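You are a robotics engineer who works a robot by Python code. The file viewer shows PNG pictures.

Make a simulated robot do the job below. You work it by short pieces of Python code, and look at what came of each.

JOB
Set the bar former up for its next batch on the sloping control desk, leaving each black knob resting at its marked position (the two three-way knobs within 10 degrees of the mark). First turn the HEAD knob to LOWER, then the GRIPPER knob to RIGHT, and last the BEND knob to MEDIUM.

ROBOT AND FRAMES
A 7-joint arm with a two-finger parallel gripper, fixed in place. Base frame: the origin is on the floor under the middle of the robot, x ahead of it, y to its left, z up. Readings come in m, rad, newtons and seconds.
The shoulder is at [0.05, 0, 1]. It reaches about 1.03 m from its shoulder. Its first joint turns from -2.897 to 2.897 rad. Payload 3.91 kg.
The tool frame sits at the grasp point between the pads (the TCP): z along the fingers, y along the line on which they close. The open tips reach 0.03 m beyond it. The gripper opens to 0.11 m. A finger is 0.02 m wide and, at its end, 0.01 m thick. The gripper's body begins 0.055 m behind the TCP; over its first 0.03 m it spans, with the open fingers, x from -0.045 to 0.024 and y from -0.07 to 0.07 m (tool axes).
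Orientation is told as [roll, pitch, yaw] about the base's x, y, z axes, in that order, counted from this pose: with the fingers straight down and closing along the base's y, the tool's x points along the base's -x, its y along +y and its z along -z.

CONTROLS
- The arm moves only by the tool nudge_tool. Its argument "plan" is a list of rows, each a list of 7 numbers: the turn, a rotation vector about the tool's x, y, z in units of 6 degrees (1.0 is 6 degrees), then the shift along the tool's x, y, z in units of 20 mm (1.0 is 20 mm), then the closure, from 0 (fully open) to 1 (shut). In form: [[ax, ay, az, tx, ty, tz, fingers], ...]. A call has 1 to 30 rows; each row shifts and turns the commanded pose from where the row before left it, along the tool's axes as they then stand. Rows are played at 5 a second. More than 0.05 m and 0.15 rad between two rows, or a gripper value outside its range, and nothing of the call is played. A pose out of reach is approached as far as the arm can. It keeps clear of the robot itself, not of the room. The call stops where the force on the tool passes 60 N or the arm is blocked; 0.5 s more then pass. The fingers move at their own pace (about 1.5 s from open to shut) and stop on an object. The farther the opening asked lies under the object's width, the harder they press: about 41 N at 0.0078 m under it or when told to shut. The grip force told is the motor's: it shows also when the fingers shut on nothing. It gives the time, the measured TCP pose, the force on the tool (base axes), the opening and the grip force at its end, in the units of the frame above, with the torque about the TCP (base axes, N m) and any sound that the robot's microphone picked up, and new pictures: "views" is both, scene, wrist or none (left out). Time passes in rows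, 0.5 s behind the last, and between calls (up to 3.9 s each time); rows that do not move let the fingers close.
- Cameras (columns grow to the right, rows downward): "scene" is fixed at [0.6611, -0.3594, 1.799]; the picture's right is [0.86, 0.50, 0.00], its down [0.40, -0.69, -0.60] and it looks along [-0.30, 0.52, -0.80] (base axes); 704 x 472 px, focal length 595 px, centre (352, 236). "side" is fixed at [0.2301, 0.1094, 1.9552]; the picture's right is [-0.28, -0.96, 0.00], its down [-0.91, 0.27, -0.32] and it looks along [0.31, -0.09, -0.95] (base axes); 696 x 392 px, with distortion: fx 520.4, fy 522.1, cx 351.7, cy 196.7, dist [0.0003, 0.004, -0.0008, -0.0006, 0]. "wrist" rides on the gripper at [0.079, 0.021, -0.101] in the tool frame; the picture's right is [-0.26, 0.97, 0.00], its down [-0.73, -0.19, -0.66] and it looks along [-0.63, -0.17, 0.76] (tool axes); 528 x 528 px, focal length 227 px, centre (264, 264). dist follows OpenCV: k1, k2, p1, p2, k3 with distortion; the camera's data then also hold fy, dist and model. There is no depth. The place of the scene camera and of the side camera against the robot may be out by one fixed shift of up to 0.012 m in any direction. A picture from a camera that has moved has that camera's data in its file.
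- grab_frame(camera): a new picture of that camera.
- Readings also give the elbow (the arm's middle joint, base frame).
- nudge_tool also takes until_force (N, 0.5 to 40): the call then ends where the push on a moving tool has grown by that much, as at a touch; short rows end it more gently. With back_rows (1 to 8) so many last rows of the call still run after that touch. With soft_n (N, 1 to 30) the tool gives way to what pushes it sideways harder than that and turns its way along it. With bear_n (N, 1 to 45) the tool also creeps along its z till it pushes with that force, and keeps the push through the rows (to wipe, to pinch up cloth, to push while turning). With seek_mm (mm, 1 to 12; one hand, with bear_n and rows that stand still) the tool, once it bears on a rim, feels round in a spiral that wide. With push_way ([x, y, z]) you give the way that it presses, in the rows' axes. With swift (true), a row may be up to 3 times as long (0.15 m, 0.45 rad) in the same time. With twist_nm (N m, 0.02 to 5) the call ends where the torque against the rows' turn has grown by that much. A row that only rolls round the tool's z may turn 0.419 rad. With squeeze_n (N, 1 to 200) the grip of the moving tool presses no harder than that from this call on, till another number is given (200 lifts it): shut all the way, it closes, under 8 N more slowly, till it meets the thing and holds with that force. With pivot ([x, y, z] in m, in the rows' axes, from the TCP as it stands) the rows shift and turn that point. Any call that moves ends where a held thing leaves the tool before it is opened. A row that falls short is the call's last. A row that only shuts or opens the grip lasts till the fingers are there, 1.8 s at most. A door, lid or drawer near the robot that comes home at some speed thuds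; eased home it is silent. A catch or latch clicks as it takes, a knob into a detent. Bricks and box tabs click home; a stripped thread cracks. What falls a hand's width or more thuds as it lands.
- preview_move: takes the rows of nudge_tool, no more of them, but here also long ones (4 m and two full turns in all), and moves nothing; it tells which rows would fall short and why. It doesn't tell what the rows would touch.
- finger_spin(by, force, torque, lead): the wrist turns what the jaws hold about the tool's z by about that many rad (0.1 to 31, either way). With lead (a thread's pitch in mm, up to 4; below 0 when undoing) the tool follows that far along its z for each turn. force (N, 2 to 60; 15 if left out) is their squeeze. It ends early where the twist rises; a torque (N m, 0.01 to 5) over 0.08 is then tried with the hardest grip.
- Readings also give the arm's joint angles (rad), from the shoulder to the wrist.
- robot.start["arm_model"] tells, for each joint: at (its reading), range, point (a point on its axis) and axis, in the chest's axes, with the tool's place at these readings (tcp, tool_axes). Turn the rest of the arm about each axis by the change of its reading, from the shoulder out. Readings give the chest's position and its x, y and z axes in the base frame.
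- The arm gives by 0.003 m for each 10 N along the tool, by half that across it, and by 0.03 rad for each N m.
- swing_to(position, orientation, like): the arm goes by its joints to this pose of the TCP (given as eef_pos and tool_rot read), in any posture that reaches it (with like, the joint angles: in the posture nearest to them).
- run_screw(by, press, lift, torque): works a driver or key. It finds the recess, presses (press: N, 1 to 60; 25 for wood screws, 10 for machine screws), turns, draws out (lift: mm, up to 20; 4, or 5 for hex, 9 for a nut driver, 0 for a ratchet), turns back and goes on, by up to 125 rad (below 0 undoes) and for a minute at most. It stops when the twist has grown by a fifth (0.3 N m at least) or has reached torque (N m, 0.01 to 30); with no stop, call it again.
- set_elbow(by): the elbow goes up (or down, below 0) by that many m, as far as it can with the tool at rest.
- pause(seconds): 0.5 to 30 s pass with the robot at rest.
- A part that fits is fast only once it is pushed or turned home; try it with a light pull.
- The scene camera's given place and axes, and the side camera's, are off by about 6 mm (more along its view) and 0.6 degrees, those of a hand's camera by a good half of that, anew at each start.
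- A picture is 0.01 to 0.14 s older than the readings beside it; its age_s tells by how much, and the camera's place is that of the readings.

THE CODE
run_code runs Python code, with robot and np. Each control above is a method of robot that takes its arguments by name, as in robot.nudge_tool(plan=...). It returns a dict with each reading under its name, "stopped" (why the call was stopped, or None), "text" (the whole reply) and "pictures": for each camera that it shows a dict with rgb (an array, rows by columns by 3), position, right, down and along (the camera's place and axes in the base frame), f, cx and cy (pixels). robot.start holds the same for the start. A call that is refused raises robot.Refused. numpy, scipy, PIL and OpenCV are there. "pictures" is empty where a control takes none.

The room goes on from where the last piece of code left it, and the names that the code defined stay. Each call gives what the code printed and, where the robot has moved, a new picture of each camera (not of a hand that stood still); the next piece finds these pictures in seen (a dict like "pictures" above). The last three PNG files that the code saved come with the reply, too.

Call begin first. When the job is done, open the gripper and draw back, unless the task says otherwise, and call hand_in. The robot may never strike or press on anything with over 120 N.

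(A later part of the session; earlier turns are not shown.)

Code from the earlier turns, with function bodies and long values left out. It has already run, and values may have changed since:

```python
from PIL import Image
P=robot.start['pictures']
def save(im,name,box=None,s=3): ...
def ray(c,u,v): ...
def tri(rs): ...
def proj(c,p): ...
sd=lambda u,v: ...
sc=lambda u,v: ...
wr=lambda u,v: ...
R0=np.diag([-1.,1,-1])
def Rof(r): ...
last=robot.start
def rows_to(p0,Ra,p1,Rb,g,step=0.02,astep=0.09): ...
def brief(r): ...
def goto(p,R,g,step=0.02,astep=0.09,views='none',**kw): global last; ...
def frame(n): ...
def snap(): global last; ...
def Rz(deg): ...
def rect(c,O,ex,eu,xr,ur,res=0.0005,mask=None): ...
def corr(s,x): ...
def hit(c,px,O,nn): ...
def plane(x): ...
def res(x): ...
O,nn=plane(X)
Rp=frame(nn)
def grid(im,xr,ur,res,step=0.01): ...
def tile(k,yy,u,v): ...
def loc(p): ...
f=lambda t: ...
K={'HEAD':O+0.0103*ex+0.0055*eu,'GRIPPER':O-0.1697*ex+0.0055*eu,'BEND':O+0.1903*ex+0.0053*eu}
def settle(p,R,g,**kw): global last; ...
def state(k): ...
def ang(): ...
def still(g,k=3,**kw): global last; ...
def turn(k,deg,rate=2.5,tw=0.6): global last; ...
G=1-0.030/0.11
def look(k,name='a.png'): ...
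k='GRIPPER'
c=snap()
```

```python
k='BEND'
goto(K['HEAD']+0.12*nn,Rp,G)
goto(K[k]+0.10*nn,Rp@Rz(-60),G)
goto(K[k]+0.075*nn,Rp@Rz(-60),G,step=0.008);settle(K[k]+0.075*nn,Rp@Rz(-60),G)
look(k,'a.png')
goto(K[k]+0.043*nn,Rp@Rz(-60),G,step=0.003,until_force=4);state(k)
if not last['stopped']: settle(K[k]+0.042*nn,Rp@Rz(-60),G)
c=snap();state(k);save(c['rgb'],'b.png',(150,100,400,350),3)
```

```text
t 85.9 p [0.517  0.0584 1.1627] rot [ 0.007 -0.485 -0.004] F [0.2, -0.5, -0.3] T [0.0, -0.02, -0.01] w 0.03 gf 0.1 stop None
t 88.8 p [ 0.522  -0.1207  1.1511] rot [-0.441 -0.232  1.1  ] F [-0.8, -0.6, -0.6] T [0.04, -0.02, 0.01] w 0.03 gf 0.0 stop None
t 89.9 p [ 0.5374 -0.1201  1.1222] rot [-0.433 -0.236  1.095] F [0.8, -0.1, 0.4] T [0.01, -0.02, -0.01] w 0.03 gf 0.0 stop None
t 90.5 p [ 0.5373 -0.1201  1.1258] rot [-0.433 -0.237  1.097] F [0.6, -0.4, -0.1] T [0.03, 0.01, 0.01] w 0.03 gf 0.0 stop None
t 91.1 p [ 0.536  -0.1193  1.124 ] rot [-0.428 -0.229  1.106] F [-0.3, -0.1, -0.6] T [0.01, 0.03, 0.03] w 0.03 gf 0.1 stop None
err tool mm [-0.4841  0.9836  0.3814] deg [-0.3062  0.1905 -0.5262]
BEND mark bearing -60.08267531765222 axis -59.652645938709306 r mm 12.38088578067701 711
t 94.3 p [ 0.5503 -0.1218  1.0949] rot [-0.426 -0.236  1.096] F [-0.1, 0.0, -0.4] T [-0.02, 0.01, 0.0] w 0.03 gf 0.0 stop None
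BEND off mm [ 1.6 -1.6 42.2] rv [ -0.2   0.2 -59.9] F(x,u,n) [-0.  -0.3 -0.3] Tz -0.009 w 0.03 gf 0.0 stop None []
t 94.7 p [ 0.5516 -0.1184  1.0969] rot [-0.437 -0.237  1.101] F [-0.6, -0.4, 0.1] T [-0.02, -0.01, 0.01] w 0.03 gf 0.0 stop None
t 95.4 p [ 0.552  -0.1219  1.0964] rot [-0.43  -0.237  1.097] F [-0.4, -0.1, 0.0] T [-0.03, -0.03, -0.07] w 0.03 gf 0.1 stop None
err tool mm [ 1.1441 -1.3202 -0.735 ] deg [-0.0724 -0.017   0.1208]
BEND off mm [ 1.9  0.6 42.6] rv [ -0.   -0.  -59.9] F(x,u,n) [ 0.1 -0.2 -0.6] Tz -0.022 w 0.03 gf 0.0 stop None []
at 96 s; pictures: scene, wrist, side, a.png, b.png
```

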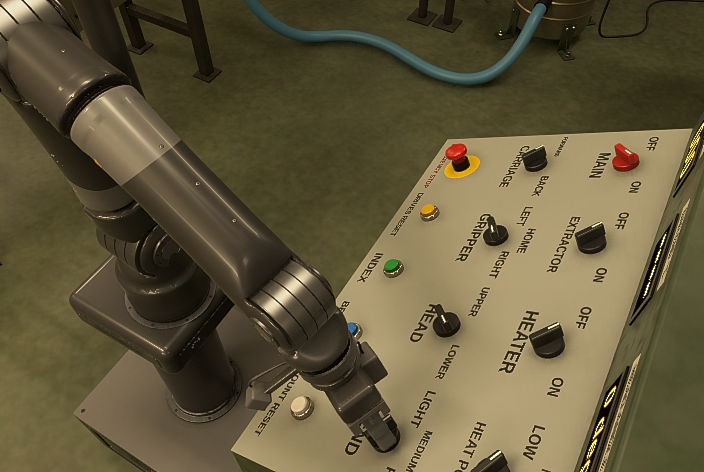

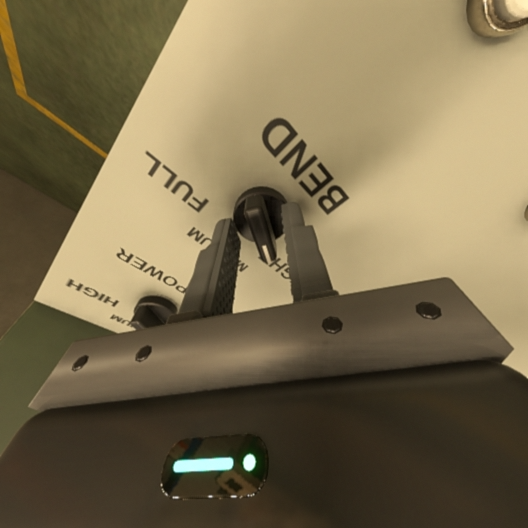

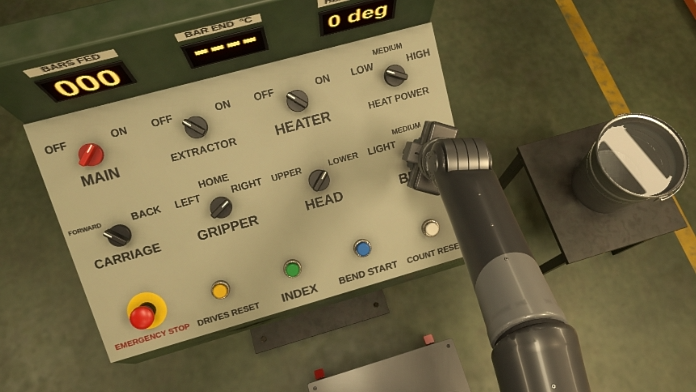

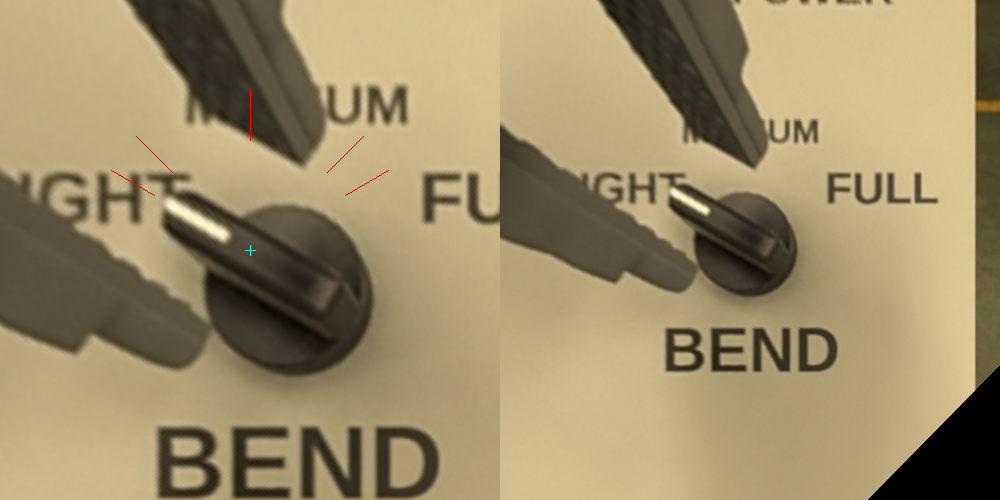

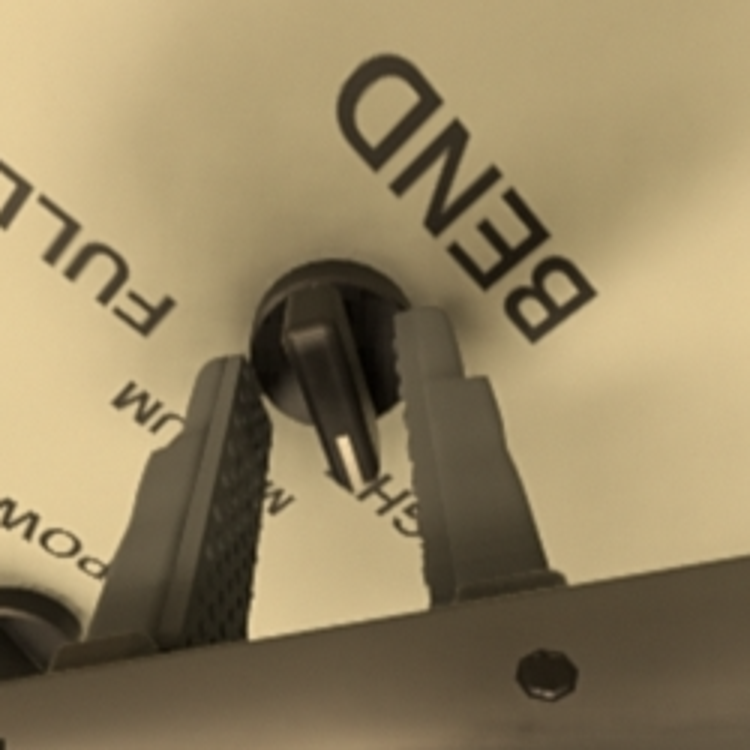

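```python
p=np.array(last['eef_pos']);tg=K[k]+0.042*nn
goto(p+0.55*(tg-p),Rof(last),G);still(G,2);state(k)
still(1,5,squeeze_n=25);state(k)
for tgt in (-50,-40,-30,-20,-10,-5,0):
    turn(k,tgt-ang(),tw=0.25)
    if last['stopped']: break
still(1,4);state(k)
```

```text
t 96.3 p [ 0.5514 -0.119   1.0954] rot [-0.431 -0.235  1.097] F [0.3, 0.7, 0.5] T [-0.03, 0.03, -0.01] w 0.03 gf 0.0 stop None
BEND off mm [-1.1 -0.5 42.2] rv [  0.    0.1 -59.9] F(x,u,n) [ 0.8 -0.4 -0.6] Tz -0.001 w 0.03 gf 0.1 stop None []
BEND off mm [-1.3 -0.7 42. ] rv [ -0.    0.1 -59.9] F(x,u,n) [-1.  -0.1 -0.5] Tz -0.018 w 0.0111 gf 24.6 stop None []
BEND off mm [-1.2 -0.7 41.9] rv [ -0.1   0.  -50. ] F(x,u,n) [0.3 2.5 0. ] Tz -0.061 w 0.0111 gf 24.7 stop None []
BEND off mm [-1.1 -0.5 42. ] rv [  0.1  -0.1 -40.1] F(x,u,n) [ 1.1 -1.6  1.3] Tz 0.023 w 0.0111 gf 25.0 stop None []
BEND off mm [-1.1 -0.4 41.9] rv [ -0.1   0.1 -29.9] F(x,u,n) [-0.5 -0.4  1.4] Tz 0.038 w 0.0111 gf 24.7 stop None []
BEND off mm [-1.  -0.4 41.9] rv [ -0.1   0.  -20.1] F(x,u,n) [ 0.4 -1.6  1.2] Tz 0.045 w 0.0111 gf 25.0 stop None []
BEND off mm [-0.8 -0.3 42. ] rv [-0.1  0.2 -9.7] F(x,u,n) [ 2.9  4.8 -1.1] Tz -0.011 w 0.0111 gf 24.7 stop None []
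BEND off mm [-0.7 -0.3 42. ] rv [ 0.   0.2 -5. ] F(x,u,n) [ 1.1  1.7 -1.6] Tz 0.042 w 0.0111 gf 25.0 stop None []
BEND off mm [-0.7  1.1 41.2] rv [-0.   0.1 -0.4] F(x,u,n) [2.5 1.6 0.2] Tz -0.020 w 0.0111 gf 24.6 stop None ['heard: click']
BEND off mm [-0.7  1.1 41.2] rv [-0.   0.1 -0.3] F(x,u,n) [ 2.8  2.  -1.6] Tz 0.033 w 0.0111 gf 25.1 stop None []
at 107 s; pictures: scene, wrist, side
```

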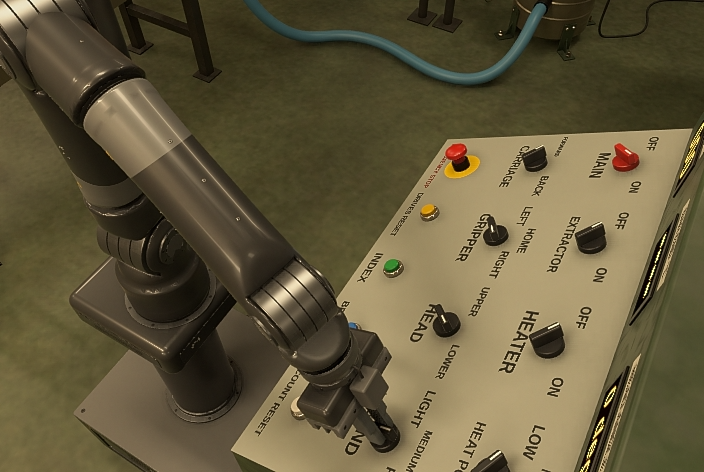

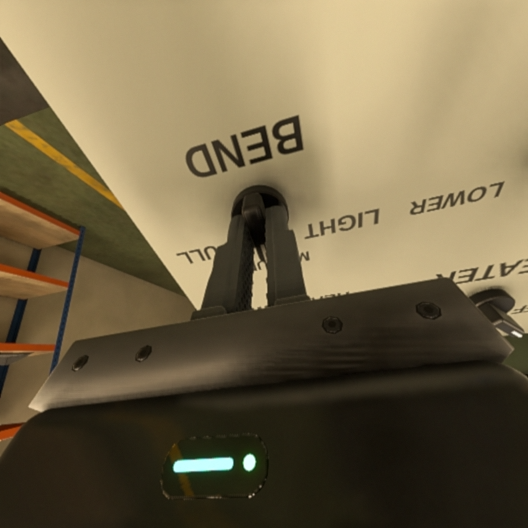

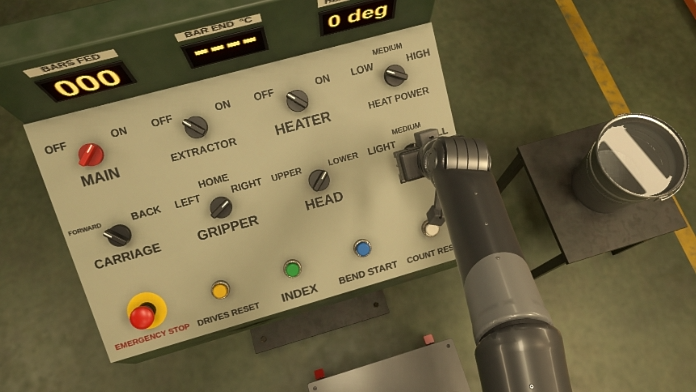

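```python
still(G,5);state(k)
goto(K[k]+0.10*nn,Rp,G,step=0.008);state(k)
look(k,'a.png')
goto(K[k]+0.20*nn,Rp,0)
goto(np.array([0.35,0.26,1.32]),R0,0)
last=robot.pause(seconds=5);brief(last)
s1=robot.grab_frame(camera='side')['pictures']['side'];s2=robot.grab_frame(camera='scene')['pictures']['scene']
save(s1['rgb'],'b.png',(20,20,500,360),3)
Image.fromarray(np.vstack([np.hstack([P['scene']['rgb'][110:,230:],s2['rgb'][110:,230:]])])).resize((1896,724),Image.BICUBIC).save('c.png')
```

```text
BEND off mm [-1.5 -0.1 40.5] rv [-0.   0.1 -0.3] F(x,u,n) [0.8 0.5 0.2] Tz -0.001 w 0.0298 gf 0.0 stop None []
t 110.8 p [ 0.5256 -0.1206  1.1481] rot [-0.003 -0.487  0.005] F [0.0, -0.4, 0.0] T [-0.02, 0.01, 0.0] w 0.0298 gf 0.1 stop None
BEND off mm [  0.4   1.5 100.8] rv [-0.   0.1 -0.3] F(x,u,n) [ 0.4  0.  -0. ] Tz -0.009 w 0.0298 gf 0.1 stop None []
BEND mark bearing 5.274955280541039 axis -0.18616186621994857 r mm 12.195660416797388 693
t 112.7 p [ 0.4761 -0.1214  1.2355] rot [-0.004 -0.489 -0.003] F [0.1, 0.2, 0.2] T [0.01, 0.01, 0.02] w 0.1093 gf 0.1 stop None
t 117.4 p [0.3505 0.2601 1.3214] rot [ 0.004 -0.006  0.003] F [0.2, -0.1, -0.1] T [-0.02, 0.03, -0.02] w 0.1093 gf 0.0 stop None
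t 122.4 p [0.35   0.2611 1.321 ] rot [ 0.005 -0.006  0.003] F [0.1, -0.4, 0.7] T [-0.02, 0.01, 0.0] w 0.1093 gf 0.1 stop None
at 122 s; pictures: scene, wrist, side, a.png, b.png, c.png
```

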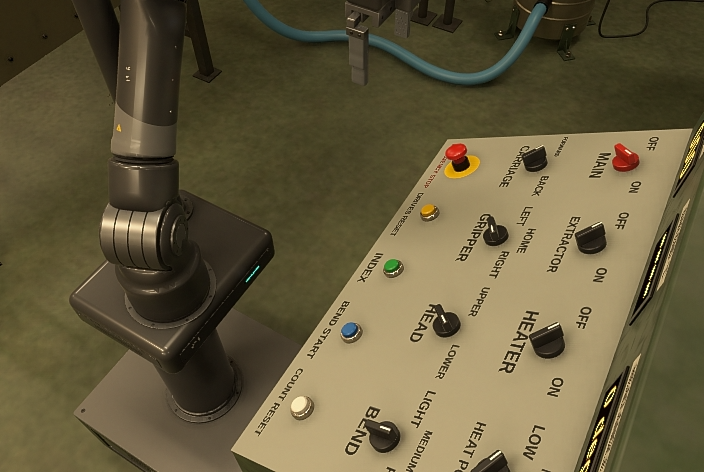

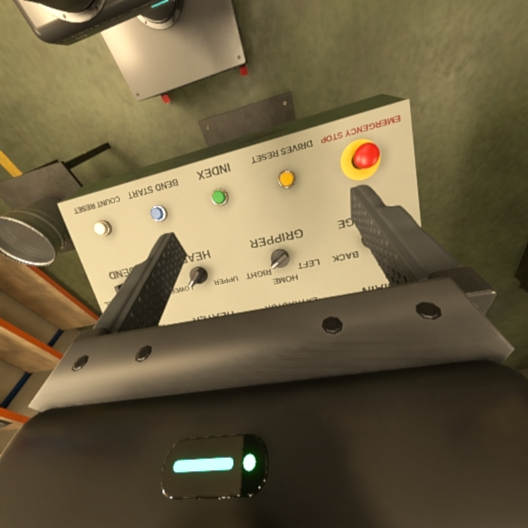

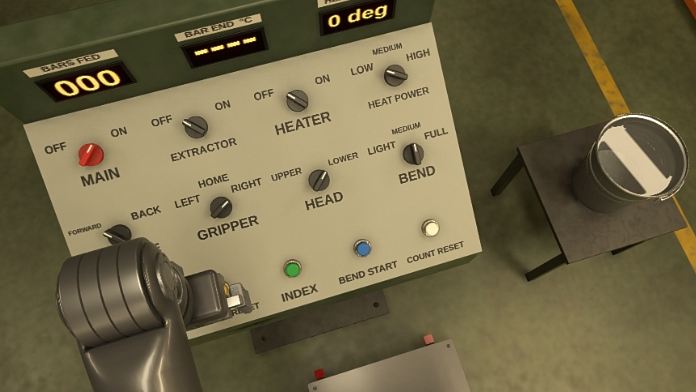

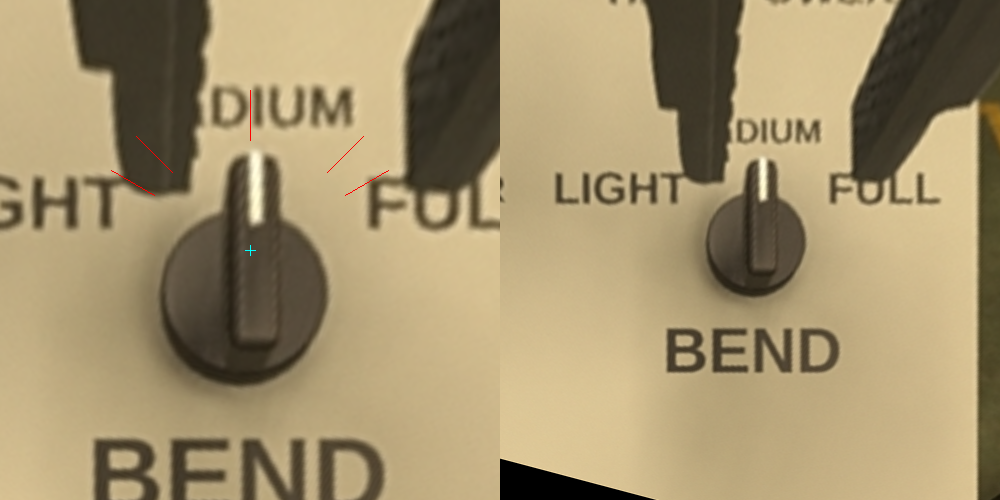

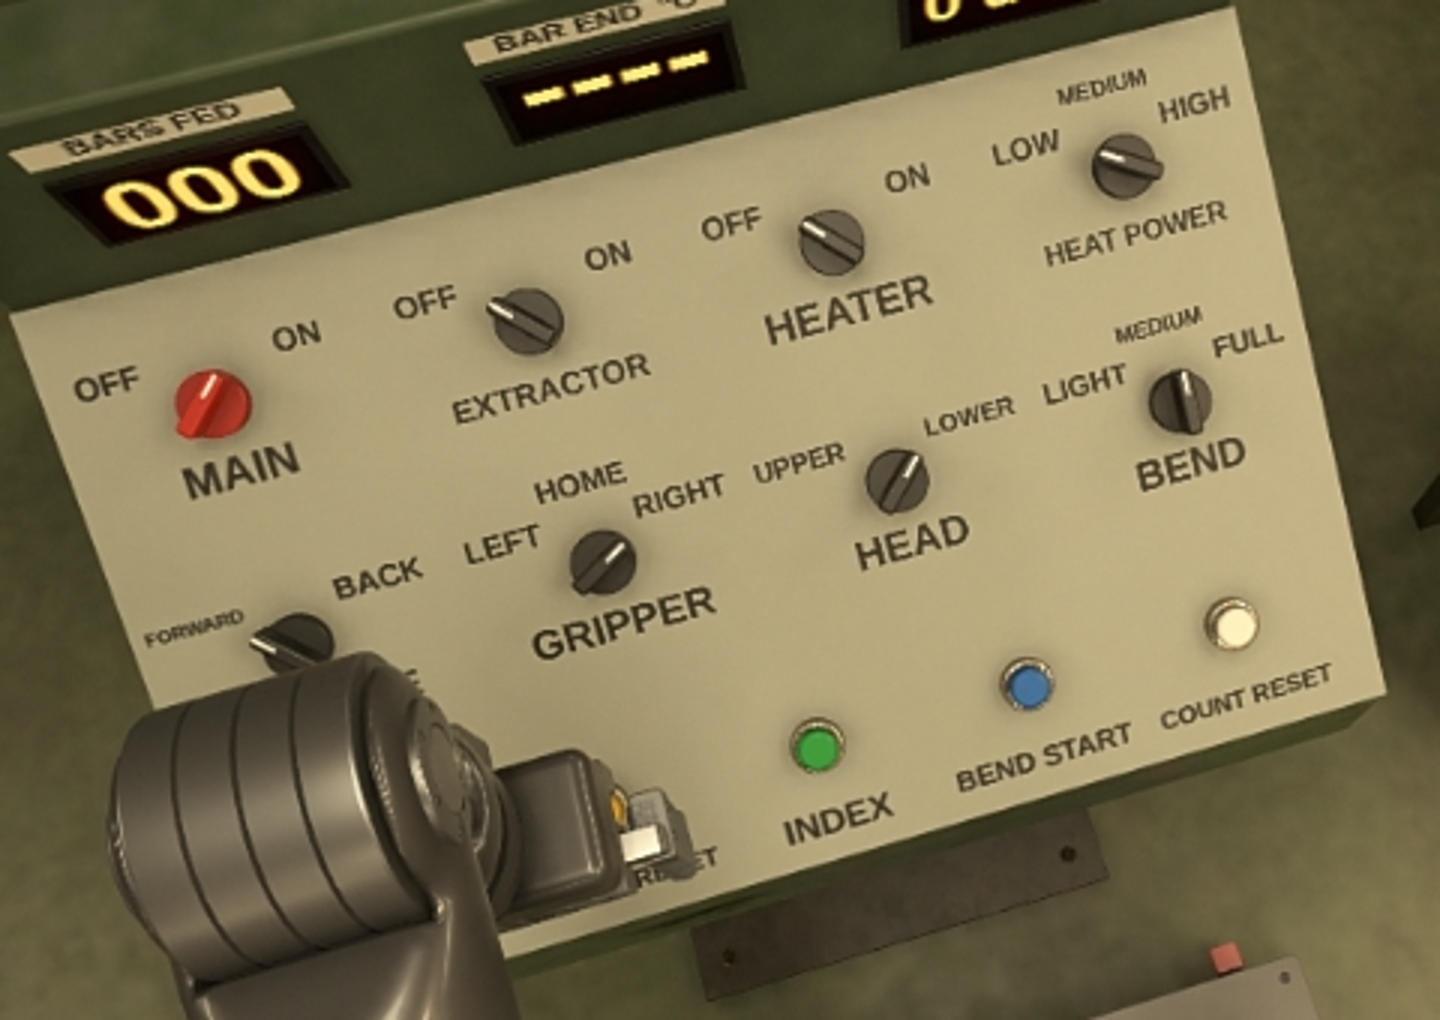

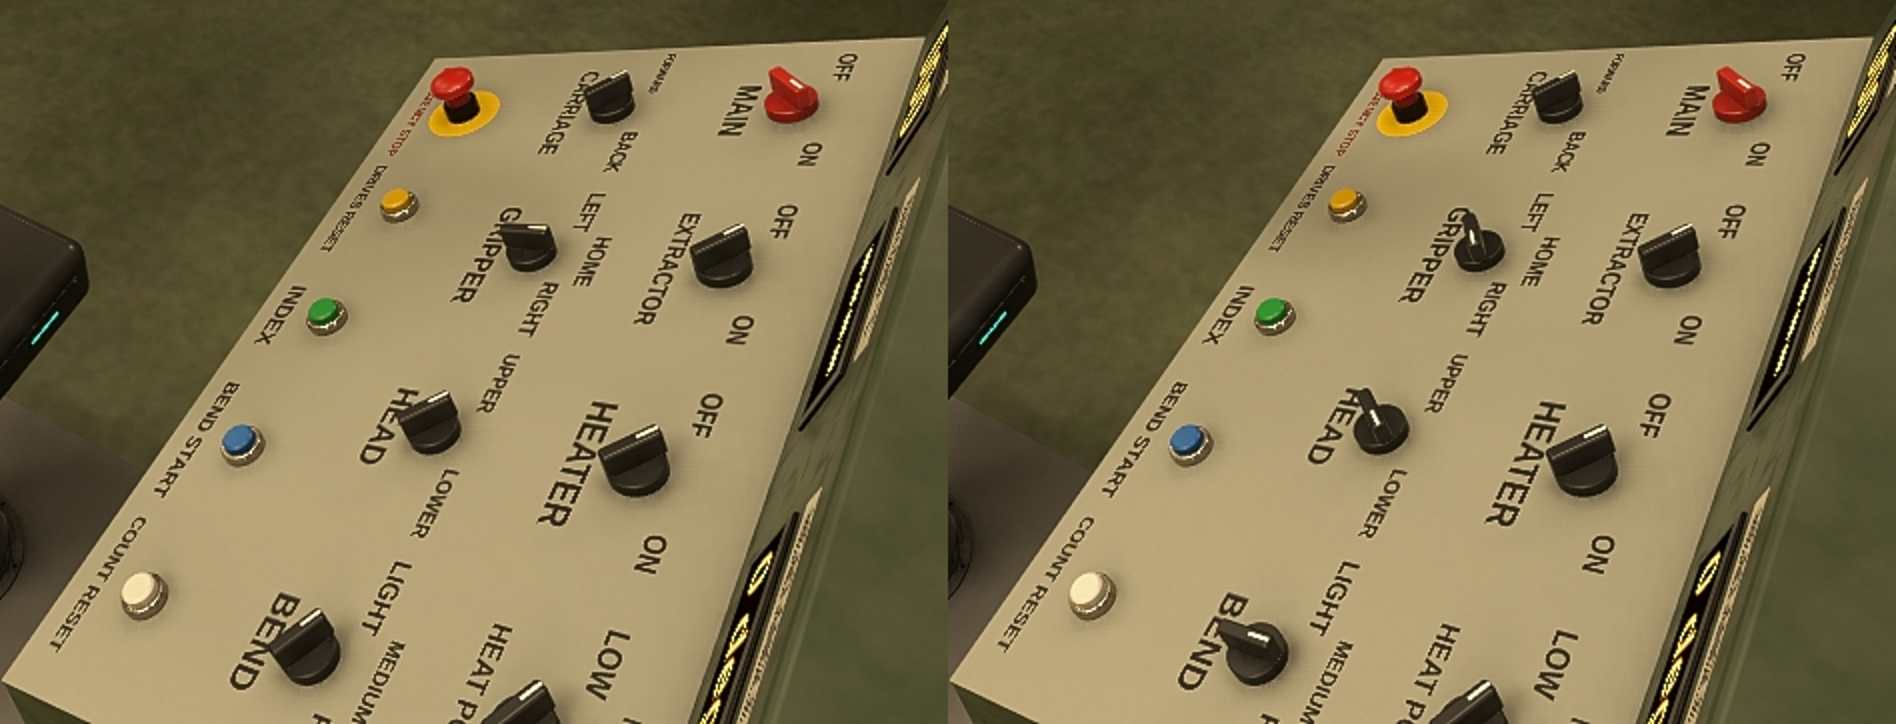

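Request:
hand_in()

```text
Handed in.
```

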